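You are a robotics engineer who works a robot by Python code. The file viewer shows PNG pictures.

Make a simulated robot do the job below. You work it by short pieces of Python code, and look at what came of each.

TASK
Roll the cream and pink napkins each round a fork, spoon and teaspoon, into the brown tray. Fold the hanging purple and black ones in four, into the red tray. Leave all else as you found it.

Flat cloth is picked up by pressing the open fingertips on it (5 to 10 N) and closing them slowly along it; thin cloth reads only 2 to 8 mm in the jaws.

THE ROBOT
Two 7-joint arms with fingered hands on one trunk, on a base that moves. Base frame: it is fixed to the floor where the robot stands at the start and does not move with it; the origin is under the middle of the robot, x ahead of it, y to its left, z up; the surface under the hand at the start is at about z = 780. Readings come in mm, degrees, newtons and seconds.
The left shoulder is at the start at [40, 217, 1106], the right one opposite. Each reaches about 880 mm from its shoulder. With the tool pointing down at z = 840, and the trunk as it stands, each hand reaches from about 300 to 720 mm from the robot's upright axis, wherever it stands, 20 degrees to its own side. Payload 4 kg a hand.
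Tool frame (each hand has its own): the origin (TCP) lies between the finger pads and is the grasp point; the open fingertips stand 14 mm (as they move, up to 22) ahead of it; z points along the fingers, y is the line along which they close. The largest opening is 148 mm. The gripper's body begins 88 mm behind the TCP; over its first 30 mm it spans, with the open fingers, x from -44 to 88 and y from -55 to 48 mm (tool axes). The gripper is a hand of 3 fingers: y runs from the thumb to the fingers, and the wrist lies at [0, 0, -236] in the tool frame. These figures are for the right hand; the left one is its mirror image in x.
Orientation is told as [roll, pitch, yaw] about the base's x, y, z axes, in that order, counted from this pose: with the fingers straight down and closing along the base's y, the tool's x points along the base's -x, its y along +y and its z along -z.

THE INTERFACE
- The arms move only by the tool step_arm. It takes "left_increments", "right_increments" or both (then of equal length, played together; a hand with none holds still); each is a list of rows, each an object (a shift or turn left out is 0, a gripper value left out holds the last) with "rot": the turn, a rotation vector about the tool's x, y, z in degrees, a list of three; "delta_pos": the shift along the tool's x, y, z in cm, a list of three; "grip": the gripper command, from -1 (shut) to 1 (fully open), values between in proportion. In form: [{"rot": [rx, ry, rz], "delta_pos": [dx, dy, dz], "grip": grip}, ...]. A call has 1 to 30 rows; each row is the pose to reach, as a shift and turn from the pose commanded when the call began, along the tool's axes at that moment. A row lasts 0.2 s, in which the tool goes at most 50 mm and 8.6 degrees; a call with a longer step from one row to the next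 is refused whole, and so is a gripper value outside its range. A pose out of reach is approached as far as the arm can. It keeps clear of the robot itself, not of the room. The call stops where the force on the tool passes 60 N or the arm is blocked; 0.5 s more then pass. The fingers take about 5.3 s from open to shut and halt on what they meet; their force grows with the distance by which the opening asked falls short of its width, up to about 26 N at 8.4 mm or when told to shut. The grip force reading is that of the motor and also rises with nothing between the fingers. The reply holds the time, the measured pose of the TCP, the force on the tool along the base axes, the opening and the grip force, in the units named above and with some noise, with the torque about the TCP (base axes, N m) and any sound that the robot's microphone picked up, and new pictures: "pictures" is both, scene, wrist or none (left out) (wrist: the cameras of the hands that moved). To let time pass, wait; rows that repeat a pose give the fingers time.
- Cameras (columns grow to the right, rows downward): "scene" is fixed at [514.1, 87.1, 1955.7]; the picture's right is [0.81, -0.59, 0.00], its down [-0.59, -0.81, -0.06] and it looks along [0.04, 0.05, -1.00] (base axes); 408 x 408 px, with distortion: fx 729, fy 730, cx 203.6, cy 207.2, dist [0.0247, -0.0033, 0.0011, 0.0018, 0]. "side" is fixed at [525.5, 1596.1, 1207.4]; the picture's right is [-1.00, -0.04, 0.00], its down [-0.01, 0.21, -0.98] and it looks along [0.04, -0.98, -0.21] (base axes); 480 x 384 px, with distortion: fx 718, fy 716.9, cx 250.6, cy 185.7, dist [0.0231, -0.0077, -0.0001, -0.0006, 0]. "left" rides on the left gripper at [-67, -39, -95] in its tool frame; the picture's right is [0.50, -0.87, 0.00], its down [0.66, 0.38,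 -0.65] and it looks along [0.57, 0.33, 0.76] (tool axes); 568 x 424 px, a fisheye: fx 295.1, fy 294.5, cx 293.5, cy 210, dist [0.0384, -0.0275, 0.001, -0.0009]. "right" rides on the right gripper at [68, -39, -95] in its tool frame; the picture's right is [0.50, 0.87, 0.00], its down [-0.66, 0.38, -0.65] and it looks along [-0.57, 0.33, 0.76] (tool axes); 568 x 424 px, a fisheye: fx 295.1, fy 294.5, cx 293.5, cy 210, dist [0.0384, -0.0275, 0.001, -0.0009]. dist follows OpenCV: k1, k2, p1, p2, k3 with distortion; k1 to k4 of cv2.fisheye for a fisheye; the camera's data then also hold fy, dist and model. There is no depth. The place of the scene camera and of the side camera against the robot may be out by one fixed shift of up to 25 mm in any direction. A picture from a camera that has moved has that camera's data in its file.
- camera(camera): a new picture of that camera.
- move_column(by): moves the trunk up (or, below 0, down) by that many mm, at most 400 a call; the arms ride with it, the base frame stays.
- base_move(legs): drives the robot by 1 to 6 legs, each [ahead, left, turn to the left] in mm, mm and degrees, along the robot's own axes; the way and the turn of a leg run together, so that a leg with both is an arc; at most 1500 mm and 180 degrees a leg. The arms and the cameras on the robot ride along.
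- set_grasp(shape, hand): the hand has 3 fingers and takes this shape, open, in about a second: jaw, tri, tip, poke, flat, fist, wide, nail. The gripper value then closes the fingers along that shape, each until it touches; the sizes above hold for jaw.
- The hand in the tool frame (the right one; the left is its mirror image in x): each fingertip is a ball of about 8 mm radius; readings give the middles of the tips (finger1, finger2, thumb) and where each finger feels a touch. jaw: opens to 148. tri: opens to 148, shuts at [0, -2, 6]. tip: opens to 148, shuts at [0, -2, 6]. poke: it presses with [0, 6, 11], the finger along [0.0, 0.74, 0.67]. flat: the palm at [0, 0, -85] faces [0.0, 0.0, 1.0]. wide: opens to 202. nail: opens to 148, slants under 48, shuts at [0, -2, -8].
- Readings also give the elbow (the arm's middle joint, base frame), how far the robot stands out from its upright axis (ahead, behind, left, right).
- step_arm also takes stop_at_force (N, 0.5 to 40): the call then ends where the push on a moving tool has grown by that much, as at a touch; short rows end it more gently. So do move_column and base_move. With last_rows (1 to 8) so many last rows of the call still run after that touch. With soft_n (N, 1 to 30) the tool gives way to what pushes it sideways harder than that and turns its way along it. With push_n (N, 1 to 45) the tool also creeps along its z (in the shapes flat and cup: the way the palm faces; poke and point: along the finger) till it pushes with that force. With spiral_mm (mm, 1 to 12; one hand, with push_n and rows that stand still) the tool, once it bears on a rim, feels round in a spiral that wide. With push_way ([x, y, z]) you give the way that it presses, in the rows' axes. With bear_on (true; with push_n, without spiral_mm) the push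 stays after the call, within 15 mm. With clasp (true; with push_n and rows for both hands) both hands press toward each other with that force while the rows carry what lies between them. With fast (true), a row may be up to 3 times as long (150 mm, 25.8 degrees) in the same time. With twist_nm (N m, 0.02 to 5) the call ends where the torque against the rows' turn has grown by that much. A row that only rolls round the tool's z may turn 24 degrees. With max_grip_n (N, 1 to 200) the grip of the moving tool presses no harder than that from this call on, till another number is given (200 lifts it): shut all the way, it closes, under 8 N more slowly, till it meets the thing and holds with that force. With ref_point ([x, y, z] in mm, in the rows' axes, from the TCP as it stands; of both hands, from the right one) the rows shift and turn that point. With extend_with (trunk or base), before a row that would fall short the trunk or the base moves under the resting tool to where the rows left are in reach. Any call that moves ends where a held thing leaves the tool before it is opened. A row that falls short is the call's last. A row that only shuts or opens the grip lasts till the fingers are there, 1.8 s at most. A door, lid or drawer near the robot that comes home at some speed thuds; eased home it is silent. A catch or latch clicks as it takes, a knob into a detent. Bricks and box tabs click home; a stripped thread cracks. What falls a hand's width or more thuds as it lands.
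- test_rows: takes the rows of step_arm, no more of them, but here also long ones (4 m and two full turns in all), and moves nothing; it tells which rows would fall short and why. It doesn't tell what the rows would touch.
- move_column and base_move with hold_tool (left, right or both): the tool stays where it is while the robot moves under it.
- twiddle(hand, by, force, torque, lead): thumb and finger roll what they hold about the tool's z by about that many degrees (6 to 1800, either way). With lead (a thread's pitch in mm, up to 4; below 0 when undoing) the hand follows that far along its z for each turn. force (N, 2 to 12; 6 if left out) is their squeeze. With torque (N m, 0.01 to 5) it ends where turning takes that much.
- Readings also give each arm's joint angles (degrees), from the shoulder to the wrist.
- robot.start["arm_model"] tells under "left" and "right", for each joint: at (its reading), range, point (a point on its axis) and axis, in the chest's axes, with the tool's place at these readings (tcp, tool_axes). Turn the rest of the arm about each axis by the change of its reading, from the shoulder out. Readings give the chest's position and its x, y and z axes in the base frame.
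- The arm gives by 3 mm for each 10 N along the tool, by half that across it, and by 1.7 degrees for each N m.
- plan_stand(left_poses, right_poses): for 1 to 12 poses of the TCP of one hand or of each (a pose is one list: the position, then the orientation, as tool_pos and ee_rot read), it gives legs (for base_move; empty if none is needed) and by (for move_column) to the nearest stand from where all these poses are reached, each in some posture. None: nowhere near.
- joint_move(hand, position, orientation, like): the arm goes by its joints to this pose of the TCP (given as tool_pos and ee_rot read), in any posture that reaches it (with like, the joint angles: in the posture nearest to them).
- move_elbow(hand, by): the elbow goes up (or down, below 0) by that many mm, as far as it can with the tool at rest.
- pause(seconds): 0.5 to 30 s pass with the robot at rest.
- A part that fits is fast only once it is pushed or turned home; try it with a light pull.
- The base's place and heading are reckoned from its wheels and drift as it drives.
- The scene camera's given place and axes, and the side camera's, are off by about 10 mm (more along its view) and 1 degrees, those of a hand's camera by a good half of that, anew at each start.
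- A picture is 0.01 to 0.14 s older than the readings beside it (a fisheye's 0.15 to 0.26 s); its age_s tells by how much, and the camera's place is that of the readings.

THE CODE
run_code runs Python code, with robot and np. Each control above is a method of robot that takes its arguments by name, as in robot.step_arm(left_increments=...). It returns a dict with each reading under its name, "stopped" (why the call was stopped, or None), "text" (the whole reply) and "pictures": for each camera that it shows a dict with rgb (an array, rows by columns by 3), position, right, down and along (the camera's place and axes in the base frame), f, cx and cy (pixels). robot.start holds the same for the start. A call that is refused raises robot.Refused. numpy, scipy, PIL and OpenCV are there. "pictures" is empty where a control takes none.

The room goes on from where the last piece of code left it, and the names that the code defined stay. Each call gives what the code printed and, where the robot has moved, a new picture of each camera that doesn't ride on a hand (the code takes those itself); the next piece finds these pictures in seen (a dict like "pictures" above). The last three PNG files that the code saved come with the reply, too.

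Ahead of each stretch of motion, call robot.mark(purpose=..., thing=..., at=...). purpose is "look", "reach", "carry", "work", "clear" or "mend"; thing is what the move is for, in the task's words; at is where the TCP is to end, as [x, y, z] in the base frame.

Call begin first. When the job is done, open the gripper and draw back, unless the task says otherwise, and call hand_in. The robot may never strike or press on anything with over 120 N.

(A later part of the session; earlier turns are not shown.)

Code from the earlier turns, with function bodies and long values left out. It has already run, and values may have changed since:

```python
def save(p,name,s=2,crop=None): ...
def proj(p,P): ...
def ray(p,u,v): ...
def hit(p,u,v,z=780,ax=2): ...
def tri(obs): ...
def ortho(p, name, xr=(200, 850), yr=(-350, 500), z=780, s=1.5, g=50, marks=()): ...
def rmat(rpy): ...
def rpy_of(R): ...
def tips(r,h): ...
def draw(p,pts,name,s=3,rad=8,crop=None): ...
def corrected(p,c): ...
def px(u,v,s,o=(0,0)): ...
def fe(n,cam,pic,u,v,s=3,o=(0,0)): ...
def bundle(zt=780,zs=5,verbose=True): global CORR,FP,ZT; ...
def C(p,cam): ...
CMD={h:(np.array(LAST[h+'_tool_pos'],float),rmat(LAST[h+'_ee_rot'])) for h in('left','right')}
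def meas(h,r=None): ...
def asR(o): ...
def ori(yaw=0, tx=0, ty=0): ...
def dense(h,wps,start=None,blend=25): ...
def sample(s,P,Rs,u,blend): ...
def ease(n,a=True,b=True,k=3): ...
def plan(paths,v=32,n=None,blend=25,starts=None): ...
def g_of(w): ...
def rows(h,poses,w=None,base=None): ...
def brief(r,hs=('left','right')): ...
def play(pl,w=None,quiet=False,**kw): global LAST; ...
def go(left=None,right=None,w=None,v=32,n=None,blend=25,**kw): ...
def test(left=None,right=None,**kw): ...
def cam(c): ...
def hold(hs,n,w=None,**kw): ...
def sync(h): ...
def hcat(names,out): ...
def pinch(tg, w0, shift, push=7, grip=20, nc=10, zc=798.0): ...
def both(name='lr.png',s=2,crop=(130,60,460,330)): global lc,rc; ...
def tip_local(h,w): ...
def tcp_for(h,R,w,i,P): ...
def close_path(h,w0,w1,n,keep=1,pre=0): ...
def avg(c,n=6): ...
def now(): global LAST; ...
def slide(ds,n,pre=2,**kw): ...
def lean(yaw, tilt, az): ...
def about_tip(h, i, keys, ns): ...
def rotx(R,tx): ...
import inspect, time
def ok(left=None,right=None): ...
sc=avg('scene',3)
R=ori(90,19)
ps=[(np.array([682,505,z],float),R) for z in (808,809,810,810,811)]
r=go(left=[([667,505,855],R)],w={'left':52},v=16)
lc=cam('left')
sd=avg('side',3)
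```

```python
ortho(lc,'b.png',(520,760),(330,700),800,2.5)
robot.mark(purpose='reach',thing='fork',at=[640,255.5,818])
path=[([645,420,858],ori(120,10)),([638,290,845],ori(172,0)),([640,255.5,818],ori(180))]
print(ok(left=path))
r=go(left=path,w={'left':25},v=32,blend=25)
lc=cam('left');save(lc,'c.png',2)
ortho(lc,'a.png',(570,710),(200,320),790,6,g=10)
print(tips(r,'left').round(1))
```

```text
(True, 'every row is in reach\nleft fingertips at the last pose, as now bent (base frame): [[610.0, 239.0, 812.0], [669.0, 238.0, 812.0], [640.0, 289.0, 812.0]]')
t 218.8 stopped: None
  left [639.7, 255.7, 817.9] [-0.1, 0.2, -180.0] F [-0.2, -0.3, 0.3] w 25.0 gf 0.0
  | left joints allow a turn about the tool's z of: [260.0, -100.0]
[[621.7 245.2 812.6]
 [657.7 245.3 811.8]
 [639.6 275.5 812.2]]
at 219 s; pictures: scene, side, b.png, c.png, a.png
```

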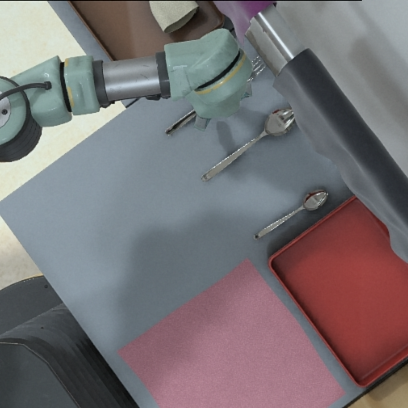

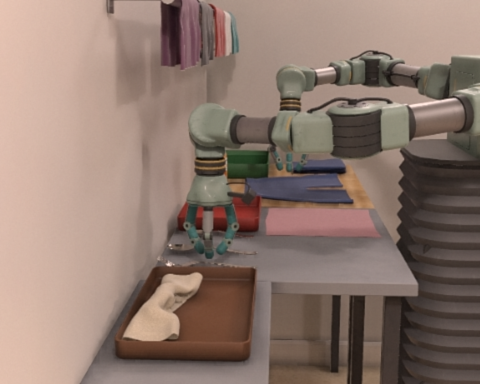

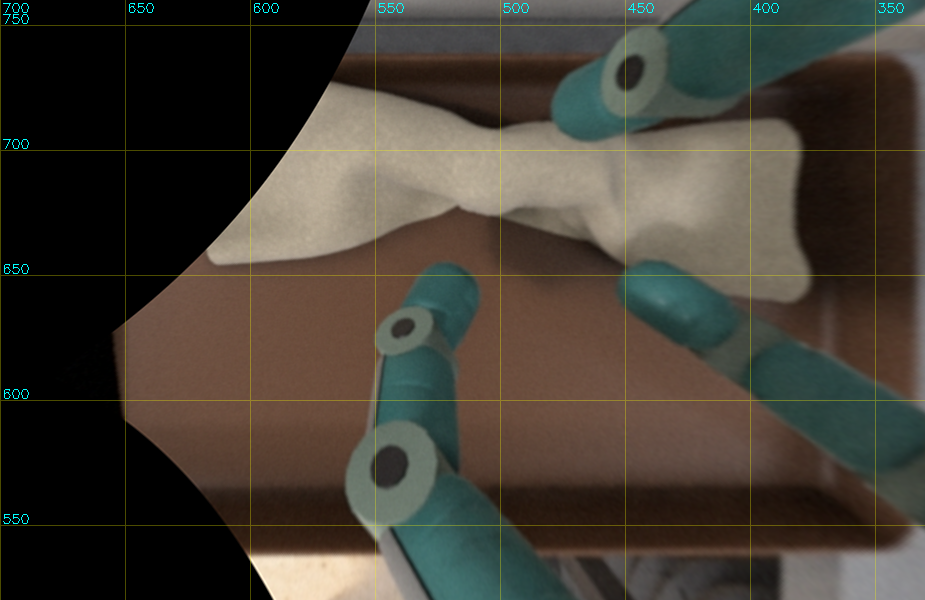

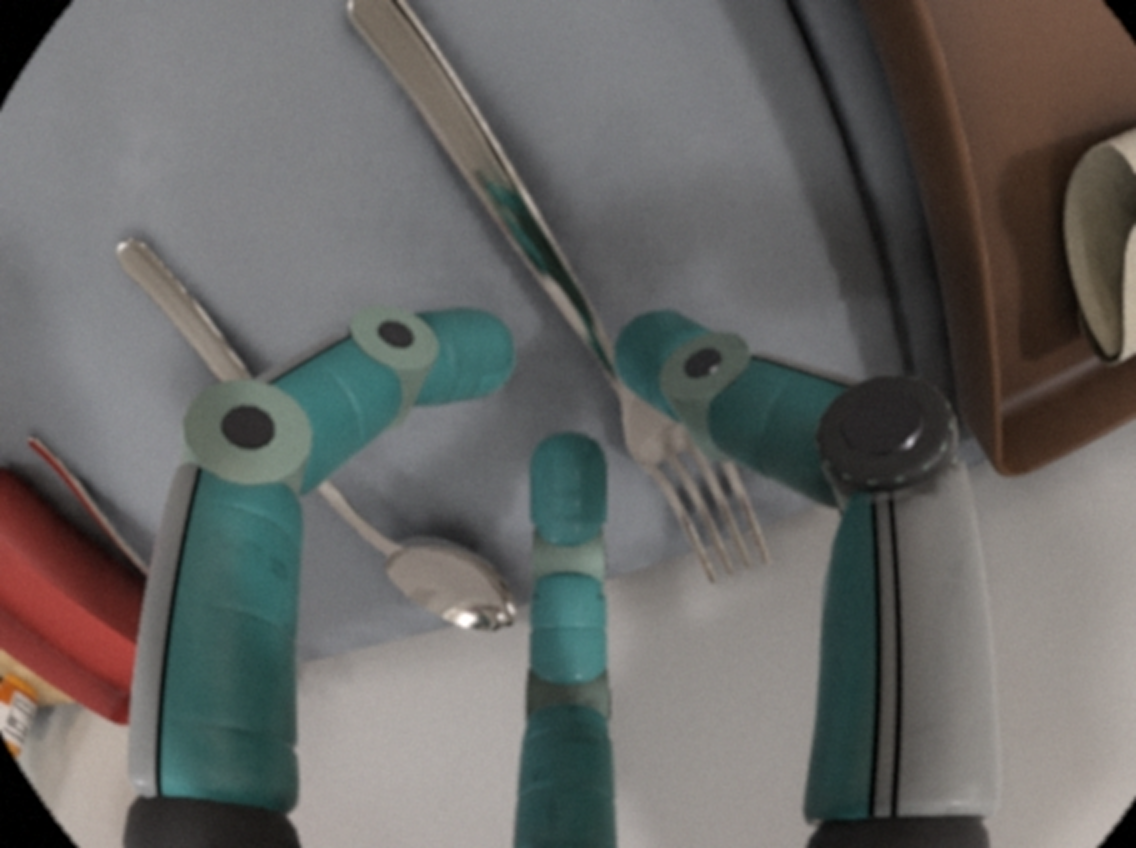

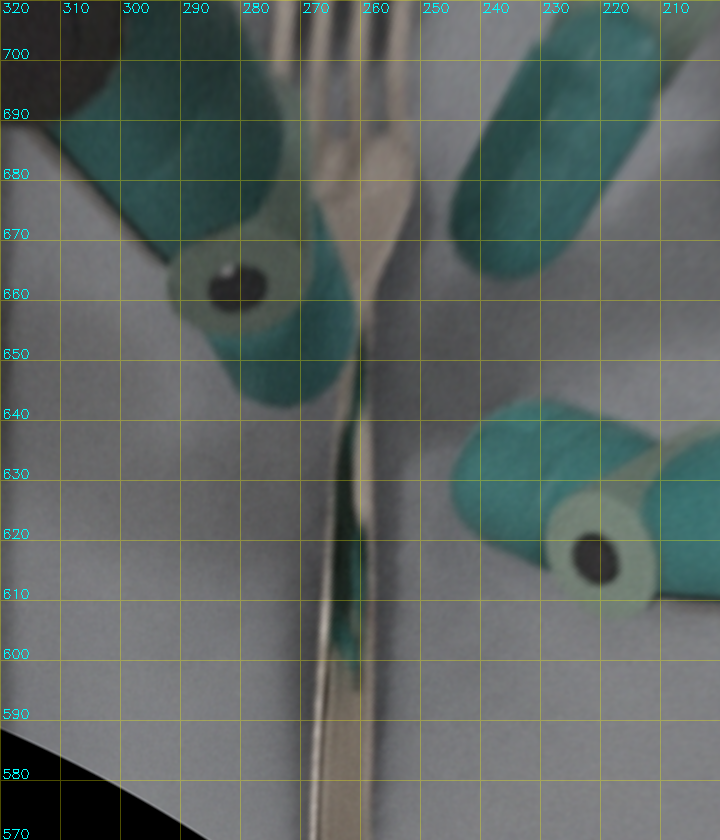

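```python
robot.mark(purpose='reach',thing='fork',at=[640,257,795.2])
r=go(left=[([640,257,795.2],ori(180))],w={'left':25},v=12)
r=hold(['left'],5,w={'left':[18,11,4,0,0]},max_grip_n=10)
print(r['left_fingertips'])
lc=cam('left');save(lc,'c.png',2)
```

```text
t 220.2 stopped: None
  left [639.9, 257.4, 796.1] [-0.1, 0.2, -180.0] F [-0.3, -0.4, 0.3] w 25.0 gf 0.0
  | left joints allow a turn about the tool's z of: [260.0, -100.0]
t 222.5 stopped: None
  left [640.3, 257.3, 797.6] [-0.1, 0.3, -179.9] F [-1.1, -0.2, 4.5] w 13.5 gf 5.1
  | left_touch: [[-5.0, 2.1, 5.9], [5.0, 1.2, 5.9], [-0.3, -7.0, 8.0]]
  | left joints allow a turn about the tool's z of: [260.0, -100.0]
[[-5.5, 4.9, 3.3], [7.0, 4.3, 3.6], [0.8, -11.8, 4.9]]
at 222 s; pictures: scene, side, c.png
```

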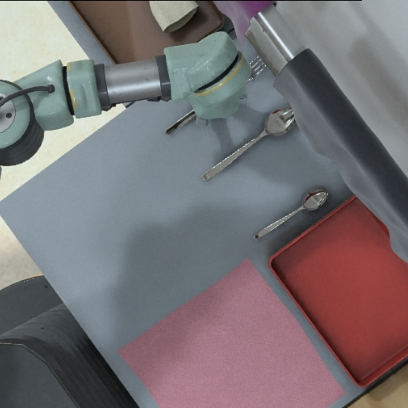

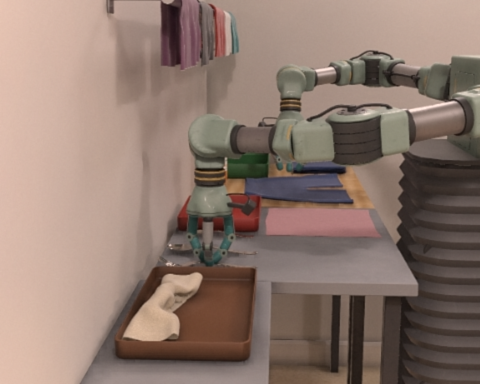

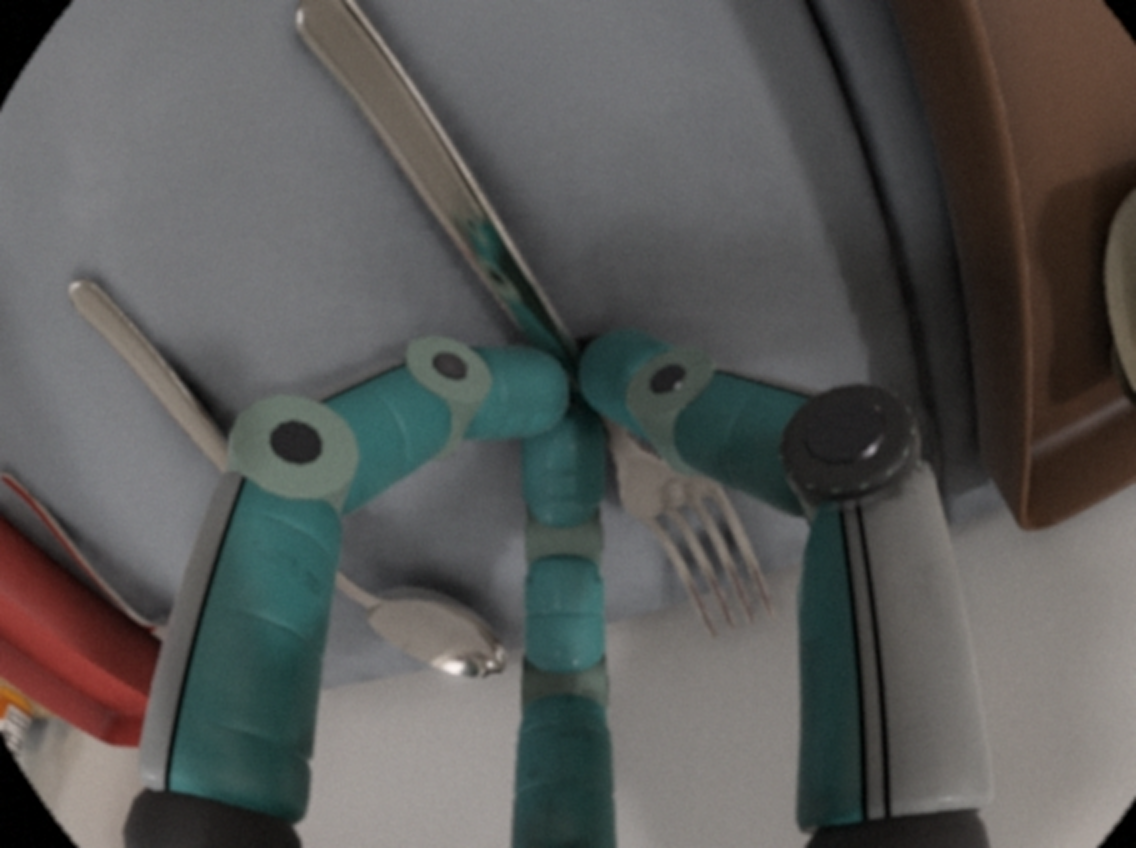

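```python
robot.mark(purpose='carry',thing='fork',at=[636,255,815])
r=go(left=[([638,256,815],ori(180))],w={'left':0},n=4)
print(r['left_fingertips'])
lc=cam('left');save(lc,'c.png',2)
```

```text
t 223.9 stopped: stopped in row 4 (left hand): the held thing left the tool; the commanded pose is now the measured one
  left [638.3, 256.3, 815.1] [-0.1, 0.2, 180.0] F [0.2, -0.4, -0.3] w 1.8 gf 0.2
  | left joints allow a turn about the tool's z of: [260.0, -100.0]
  | stopped in row 4 (left hand): the held thing left the tool; the commanded pose is now the measured one
[[-6.7, 4.3, 5.9], [7.7, 4.7, 5.8], [-0.5, -8.6, 6.1]]
at 224 s; pictures: scene, side, c.png
```

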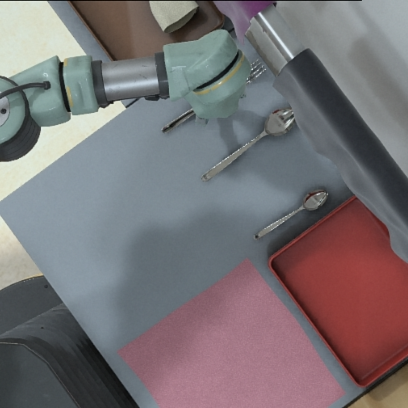

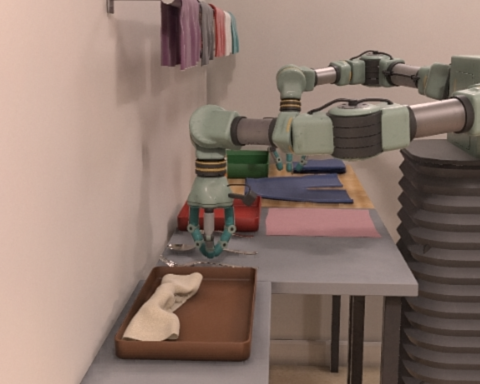

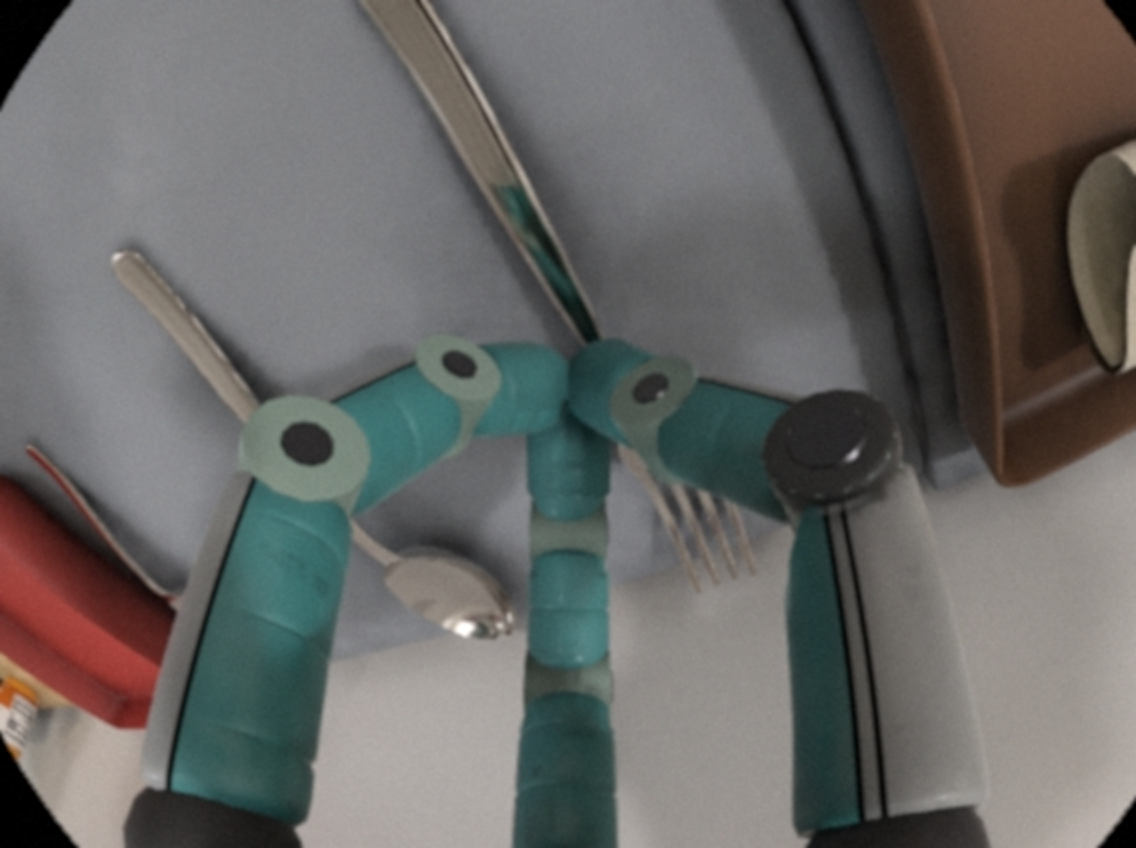

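```python
robot.mark(purpose='mend',thing='fork',at=[640,256,826])
r=go(left=[([640,254,826],ori(180))],w={'left':20},n=2,quiet=True)
r=robot.set_grasp(shape='nail',hand='left');LAST=r;brief(r,['left']);print(r['left_fingertips'])
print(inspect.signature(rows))
r=go(left=[([640,257,812],ori(180))],w={'left':24},n=6)
print(r['left_fingertips'])
lc=cam('left');save(lc,'c.png',2)
ortho(lc,'a.png',(570,710),(200,320),790,6,g=10)
sd=avg('side',3);save(sd,'b.png',10,(150,200,270,290))
```

```text
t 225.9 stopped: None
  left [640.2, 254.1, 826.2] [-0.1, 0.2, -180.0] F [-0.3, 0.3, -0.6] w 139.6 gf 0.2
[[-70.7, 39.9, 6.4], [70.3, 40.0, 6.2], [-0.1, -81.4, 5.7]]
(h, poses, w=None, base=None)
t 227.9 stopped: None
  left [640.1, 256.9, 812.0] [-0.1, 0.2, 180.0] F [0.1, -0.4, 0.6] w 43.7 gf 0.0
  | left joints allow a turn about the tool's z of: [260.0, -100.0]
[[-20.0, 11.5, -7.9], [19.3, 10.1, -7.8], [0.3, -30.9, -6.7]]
at 228 s; pictures: scene, side, c.png, a.png, b.png
```

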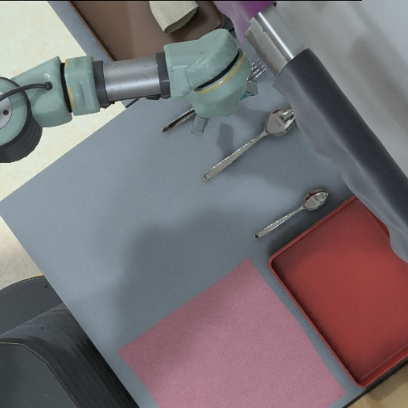

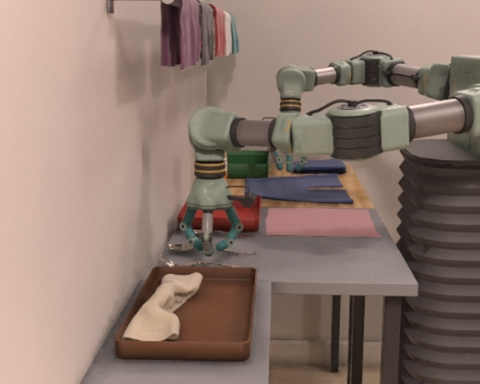

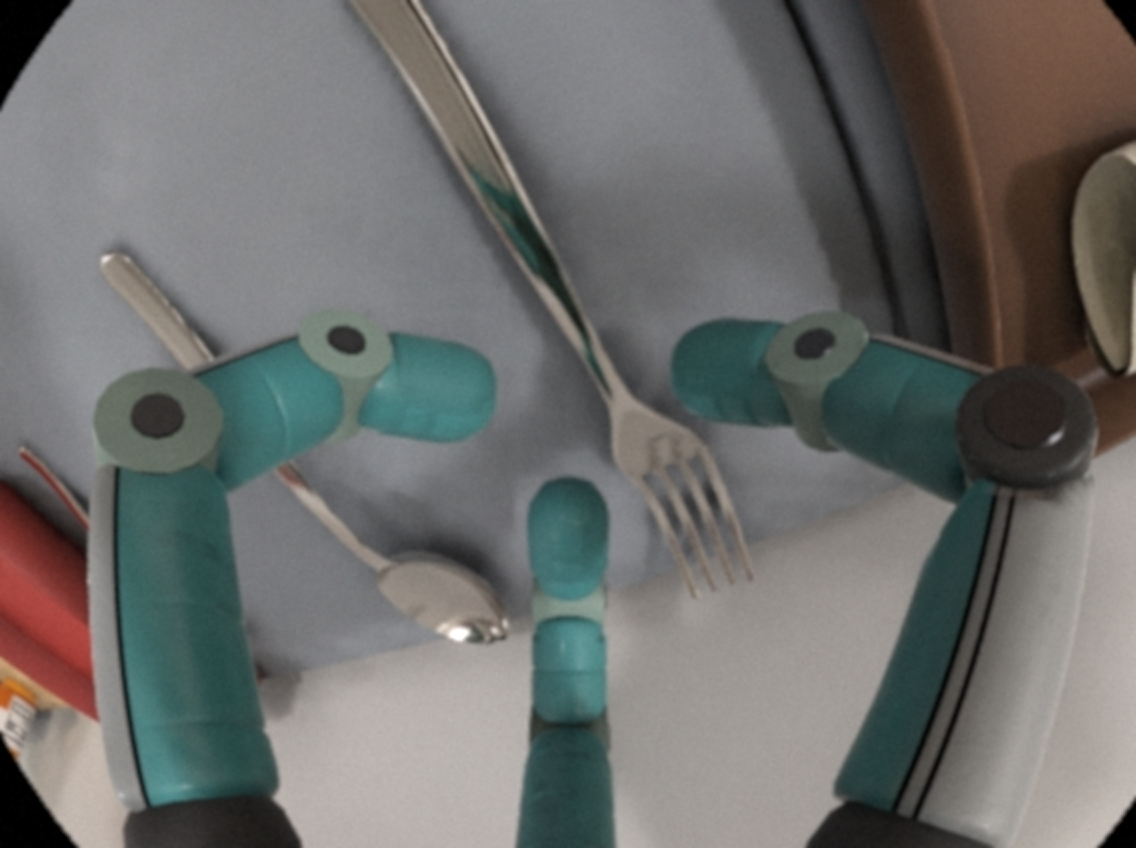

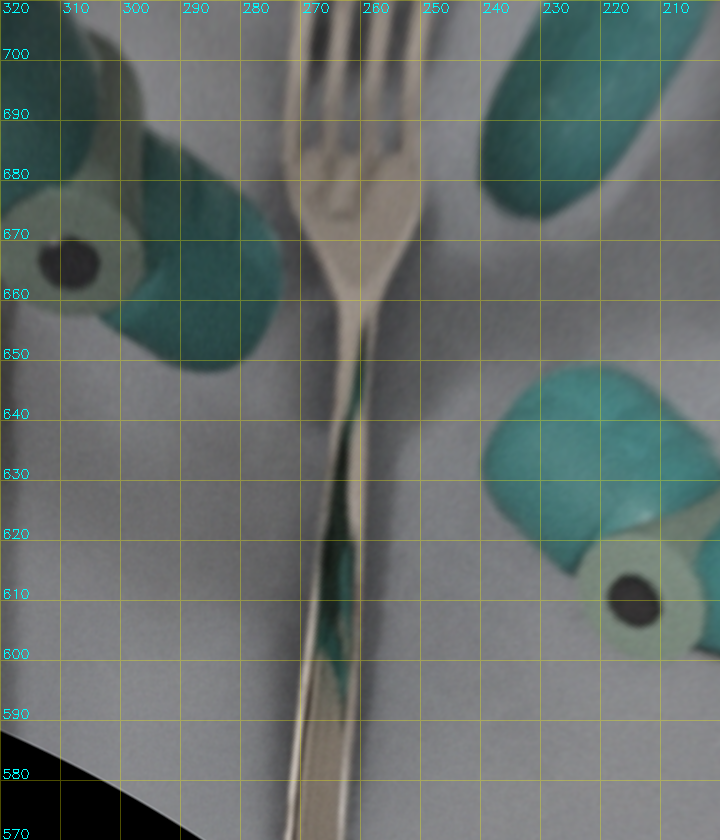

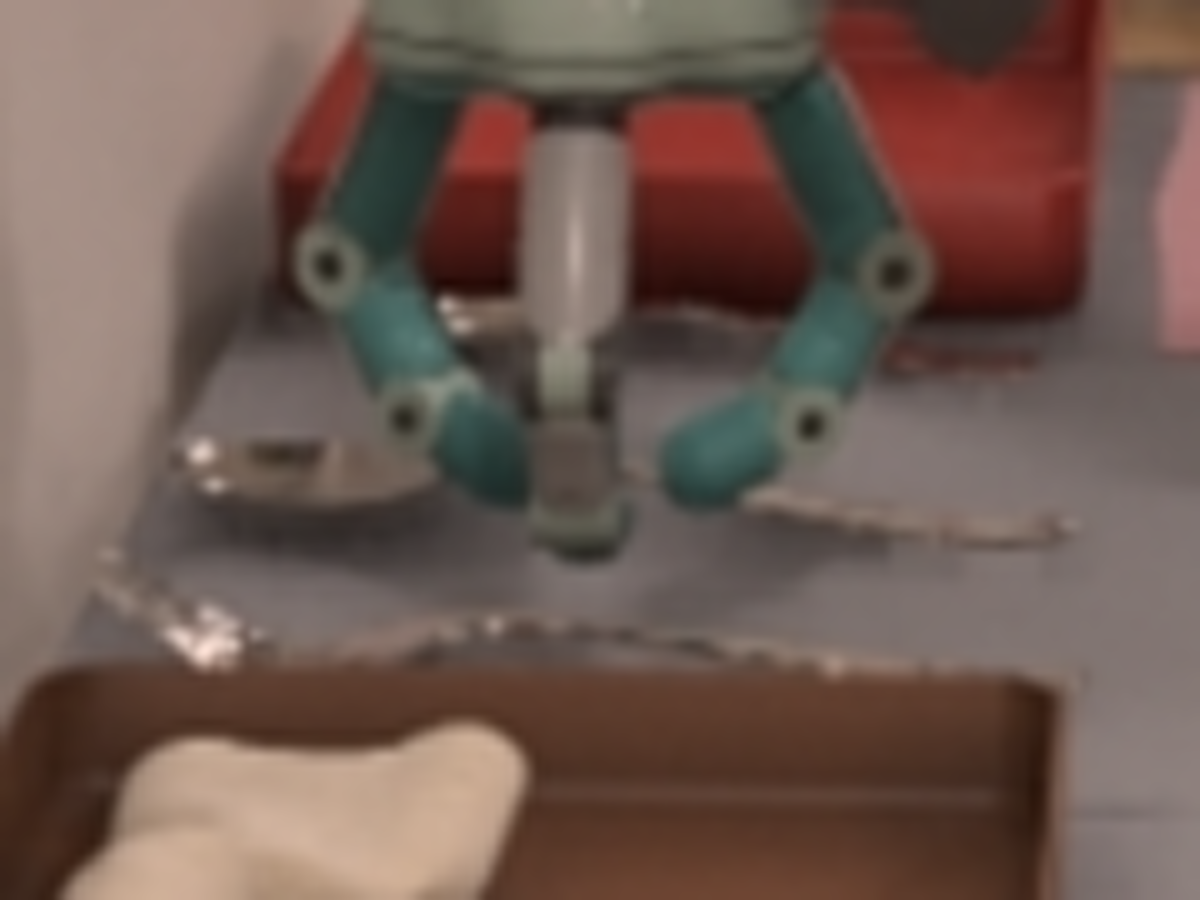

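```python
sd=avg('side',8);save(sd,'b.png',10,(150,200,270,290))
for nm,(u,v),y in[('neck top',(540,627),262),('neck 2',(680,640),264),('handle',(830,663),266),('end',(1070,680),269),('root',(380,652),260),('tine tip',(108,553),258),('spoon neck',(640,470),165),('spoon h',(830,512),165),('spoon end',(1070,527),165),('spoon bowl bottom',(310,505),165),('tsp neck',(690,310),33),('tsp end',(1030,360),38),('tsp bowl',(450,312),30)]:
    print(nm,hit(sd,*px(u,v,10,(150,200)),y,1).round(1))
T=tips(LAST,'left');print(T.round(1));print((proj(sd,T)-[150,200])*10)
print((proj(sd,np.array([[640,262,781],[640,262,790.]]))-[150,200])*10)
```

```text
neck top [651.8 262.  789.1]
neck 2 [624.3 264.  787.4]
handle [595.  266.  783.8]
end [548.3 269.  782. ]
root [683.4 260.  782.9]
tine tip [736.7 258.  801.7]
spoon neck [640.9 165.  792.6]
spoon h [601.4 165.  784. ]
spoon end [551.5 165.  781.5]
spoon bowl bottom [710.  165.  784.1]
tsp neck [641.5  33.  791.4]
tsp end [564.4  38.  782.1]
tsp bowl [696.2  30.  789.5]
[[620.1 245.4 819.8]
 [659.4 246.8 819.8]
 [640.4 287.8 818.8]]
[[703.92600433 448.83585765]
 [503.33363767 448.09570473]
 [579.70962194 515.10544714]]
[[596.2770065  662.93894608]
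 [595.87026595 618.72658729]]
at 228 s; pictures: b.png
```

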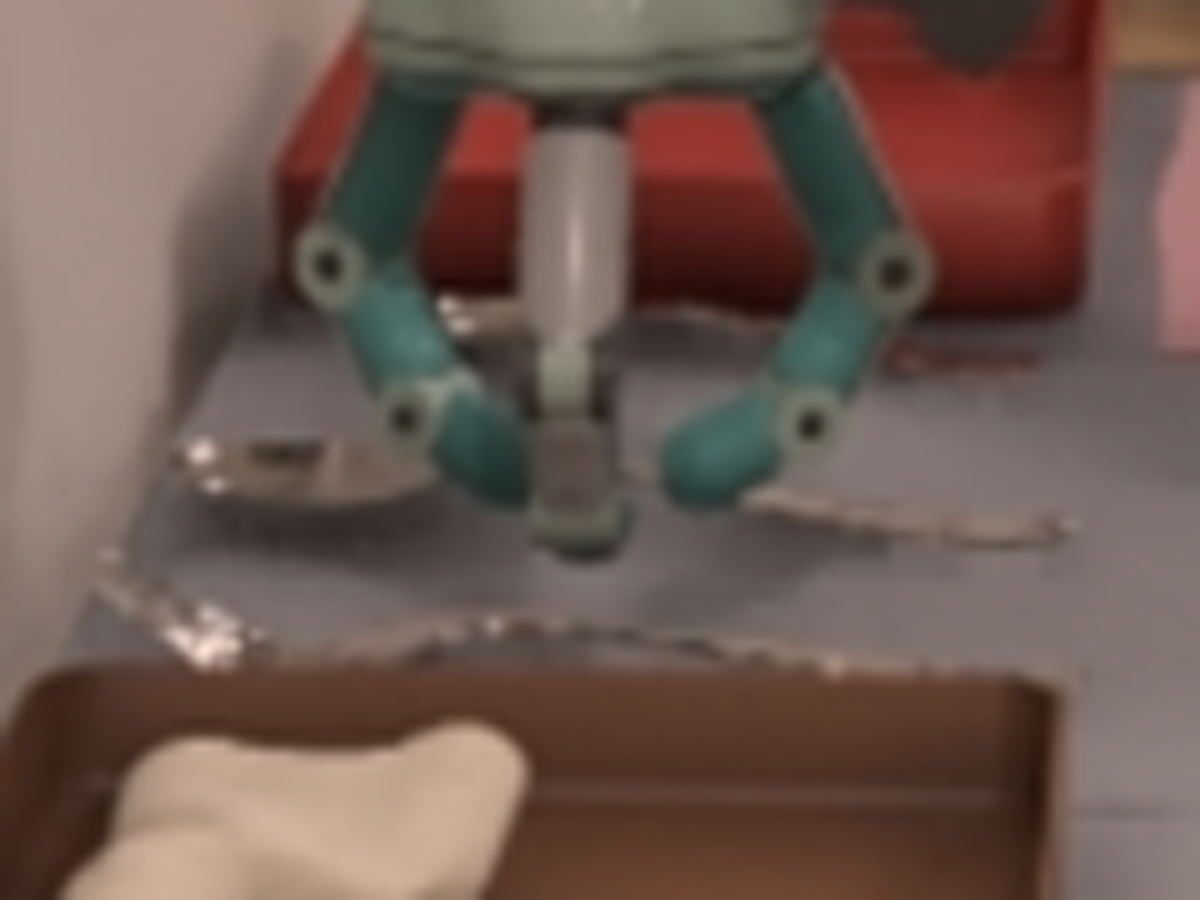

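```python
robot.mark(purpose='reach',thing='fork',at=[644,256.5,782])
r=go(left=[([644,256.5,797],ori(176)),([644,256.5,785],ori(176))],w={'left':24},v=10)
print(r['left_fingertips'])
r=hold(['left'],4,w={'left':24},push_n=3)
print(r['left_fingertips'],tips(r,'left').round(1))
lc=cam('left');save(lc,'c.png',2)
ortho(lc,'a.png',(570,710),(200,320),789,6,g=10)
```

```text
t 230.1 stopped: None
  left [643.9, 256.6, 785.1] [-0.2, -0.1, 176.0] F [0.1, -0.4, 0.4] w 23.9 gf 0.0
  | left joints allow a turn about the tool's z of: [250.0, -100.0]
[[-17.3, 10.0, -7.6], [16.6, 9.9, -8.0], [1.0, -19.4, -8.7]]
t 231.2 stopped: None
  left [644.4, 256.9, 781.4] [-0.2, -0.1, 176.0] F [-0.1, -0.1, 0.4] w 23.9 gf 0.0
  | left joints allow a turn about the tool's z of: [250.0, -100.0]
[[-17.3, 10.0, -7.6], [16.6, 9.9, -8.0], [1.0, -19.4, -8.7]] [[626.5 248.1 789. ]
 [660.3 245.8 789.3]
 [646.8 276.2 790.2]]
at 231 s; pictures: scene, side, c.png, a.png
```

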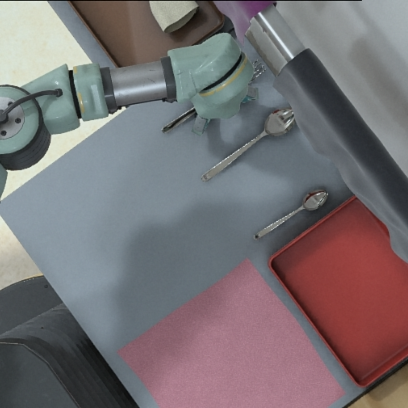

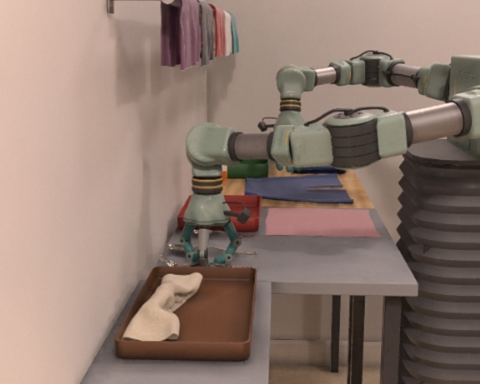

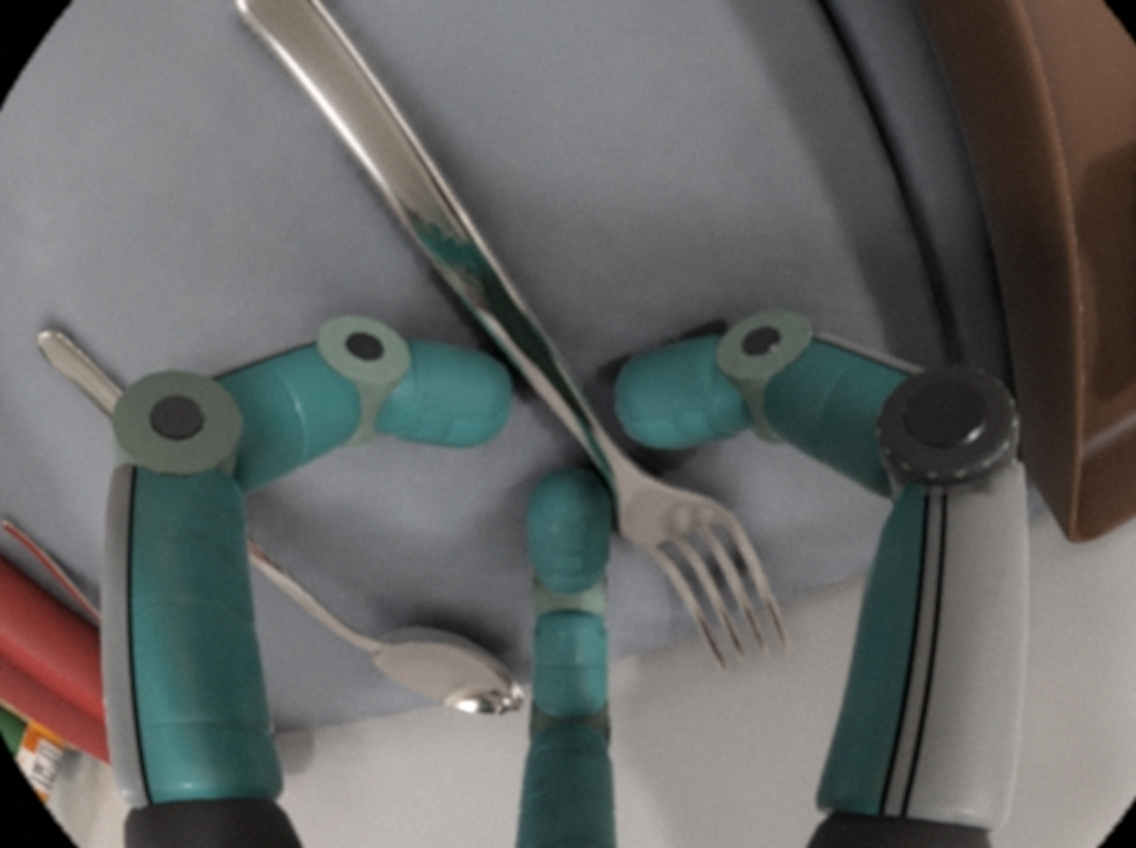

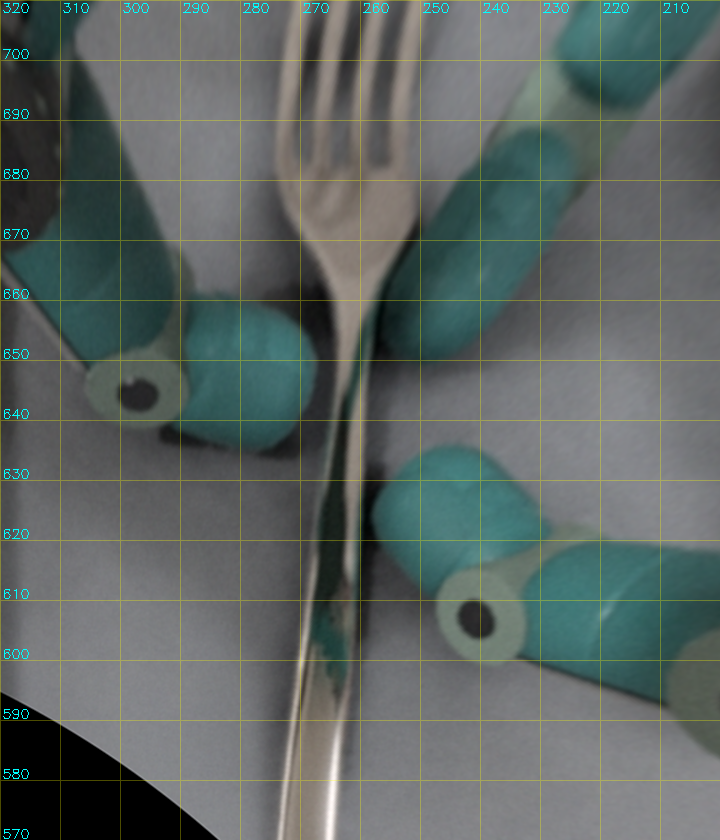

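```python
r=hold(['left'],7,w={'left':[24,24,24,24,0,0,0]},push_n=3,max_grip_n=6)
print(r['left_fingertips'],tips(r,'left').round(1))
lc=cam('left');save(lc,'c.png',2)
```

```text
t 234.0 stopped: None
  left [644.1, 256.7, 778.7] [-0.3, -0.1, 176.0] F [-0.4, -0.3, 1.2] w 8.6 gf 5.9
  | left_touch: [[-3.8, 0.9, -8.0], [4.3, 3.5, -7.7], [-0.9, -10.0, -8.9]]
  | left joints allow a turn about the tool's z of: [250.0, -100.0]
[[-6.3, 3.5, -9.0], [8.2, 4.9, -8.4], [0.6, -14.7, -9.2]] [[637.6 253.6 787.7]
 [651.9 251.2 787.1]
 [645.7 271.3 788. ]]
at 234 s; pictures: scene, side, c.png
```

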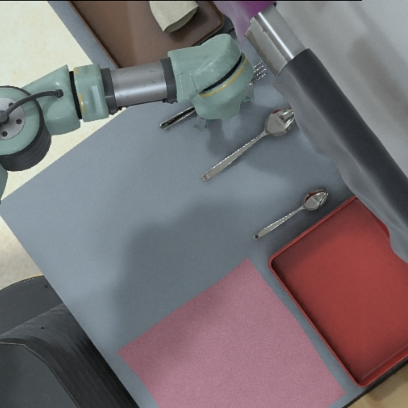

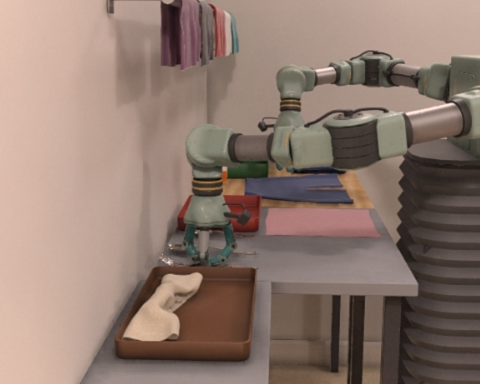

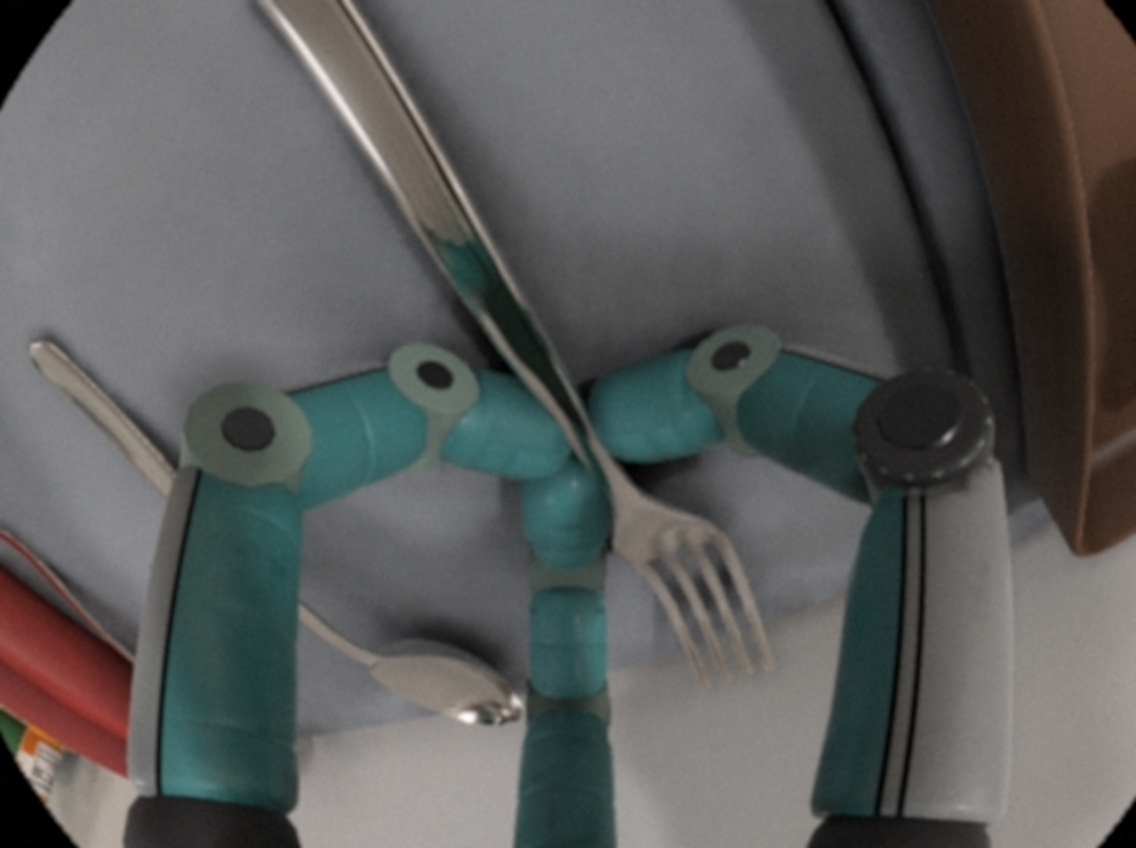

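```python
robot.mark(purpose='carry',thing='fork',at=[644,256.5,803])
CMD['left']=(meas('left')[0],ori(176))
r=go(left=[([644,256.5,803],ori(176))],w={'left':0},n=4)
print(r['left_fingertips'])
lc=cam('left');save(lc,'c.png',2)
sd=avg('side',4);save(sd,'b.png',10,(150,200,270,290))
```

```text
t 235.3 stopped: None
  left [644.1, 256.0, 801.9] [-0.2, -0.1, 176.0] F [-0.3, -0.2, -0.7] w 8.6 gf 6.4
  | left_touch: [[-1.6, 0.9, -7.5], [4.0, 3.2, -7.0], [-0.8, -8.5, -10.5]]
  | left joints allow a turn about the tool's z of: [250.0, -100.0]
[[-6.3, 3.5, -9.0], [8.2, 4.9, -8.4], [0.6, -14.7, -9.2]]
at 235 s; pictures: scene, side, c.png, b.png
```

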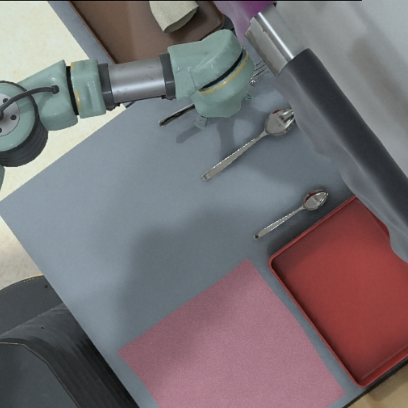

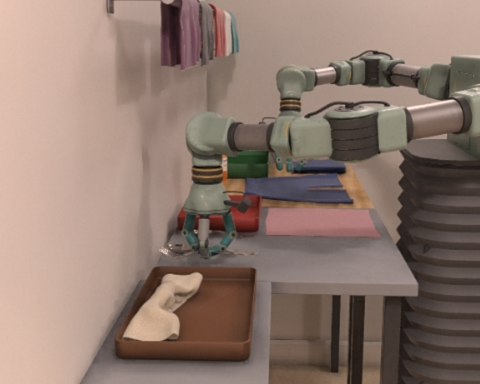

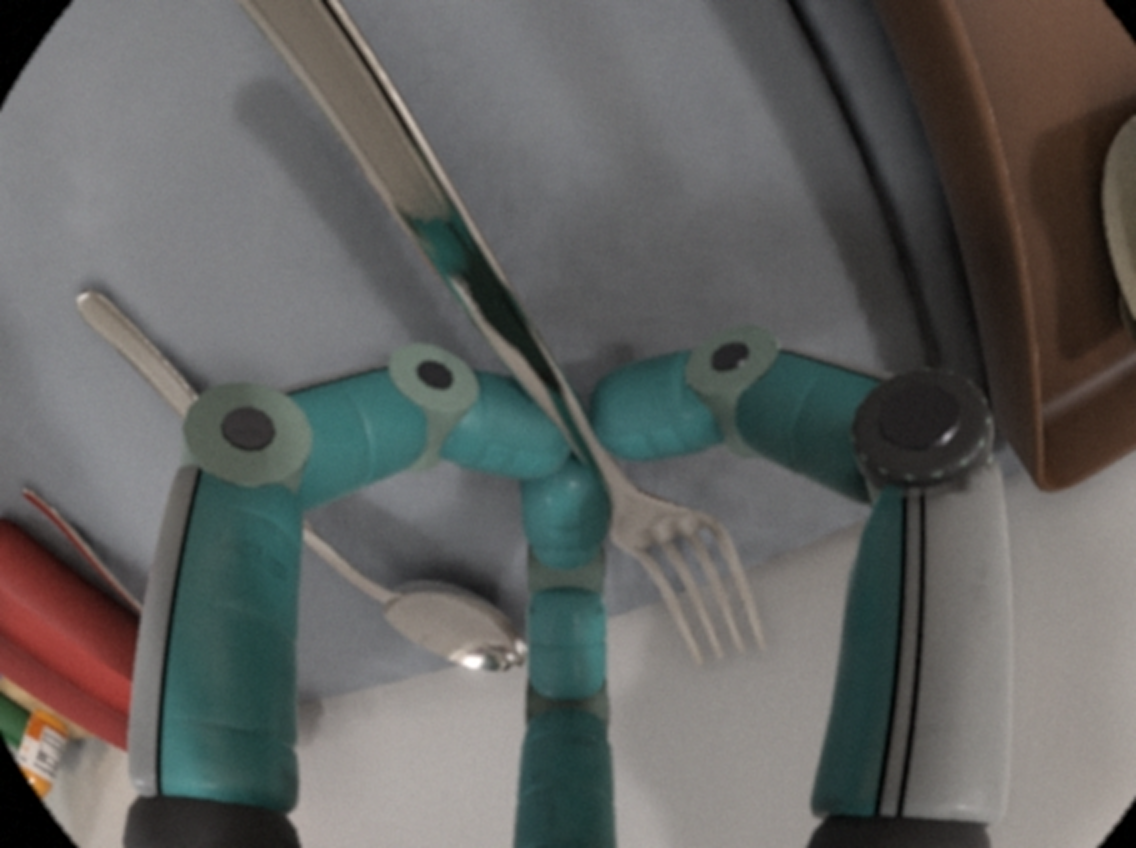

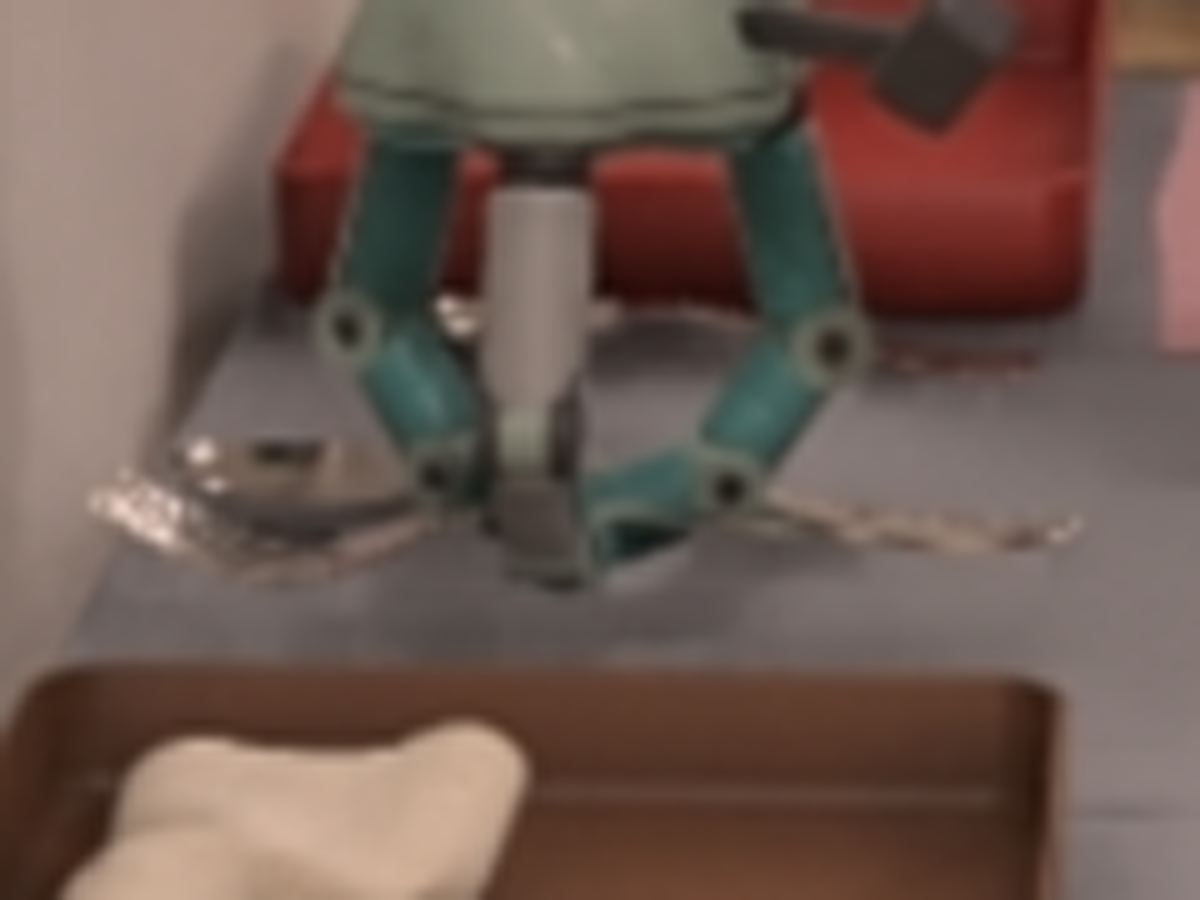

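```python
ortho(lc,'a.png',(540,760),(200,320),811,4,g=10)
robot.mark(purpose='carry',thing='fork',at=[435,-108,796])
path=[([570,225,816],ori(158)),([455,10,816],ori(100)),([435,-108,808],ori(92)),([435,-108,796],ori(92))]
print(ok(left=path))
r=go(left=path,w={'left':0},v=30,blend=30)
lc=cam('left');save(lc,'c.png',2)
ortho(lc,'b.png',(360,560),(-270,40),804,3.5,g=20)
```

```text
(True, 'every row is in reach\nleft fingertips at the last pose, as now bent (base frame): [[431.0, -102.0, 804.0], [430.0, -117.0, 804.0], [449.0, -108.0, 804.0]]')
t 239.5 stopped: None
  left [434.4, -108.4, 795.0] [0.0, 0.2, 92.1] F [0.1, 0.1, 0.2] w 8.6 gf 6.3
  | left_touch: [[-1.6, 1.4, -7.9], [4.8, 2.9, -7.5], [-0.9, -8.3, -11.2]]
  | left joints allow a turn about the tool's z of: [240.0, -130.0]
at 240 s; pictures: scene, side, a.png, c.png, b.png
```

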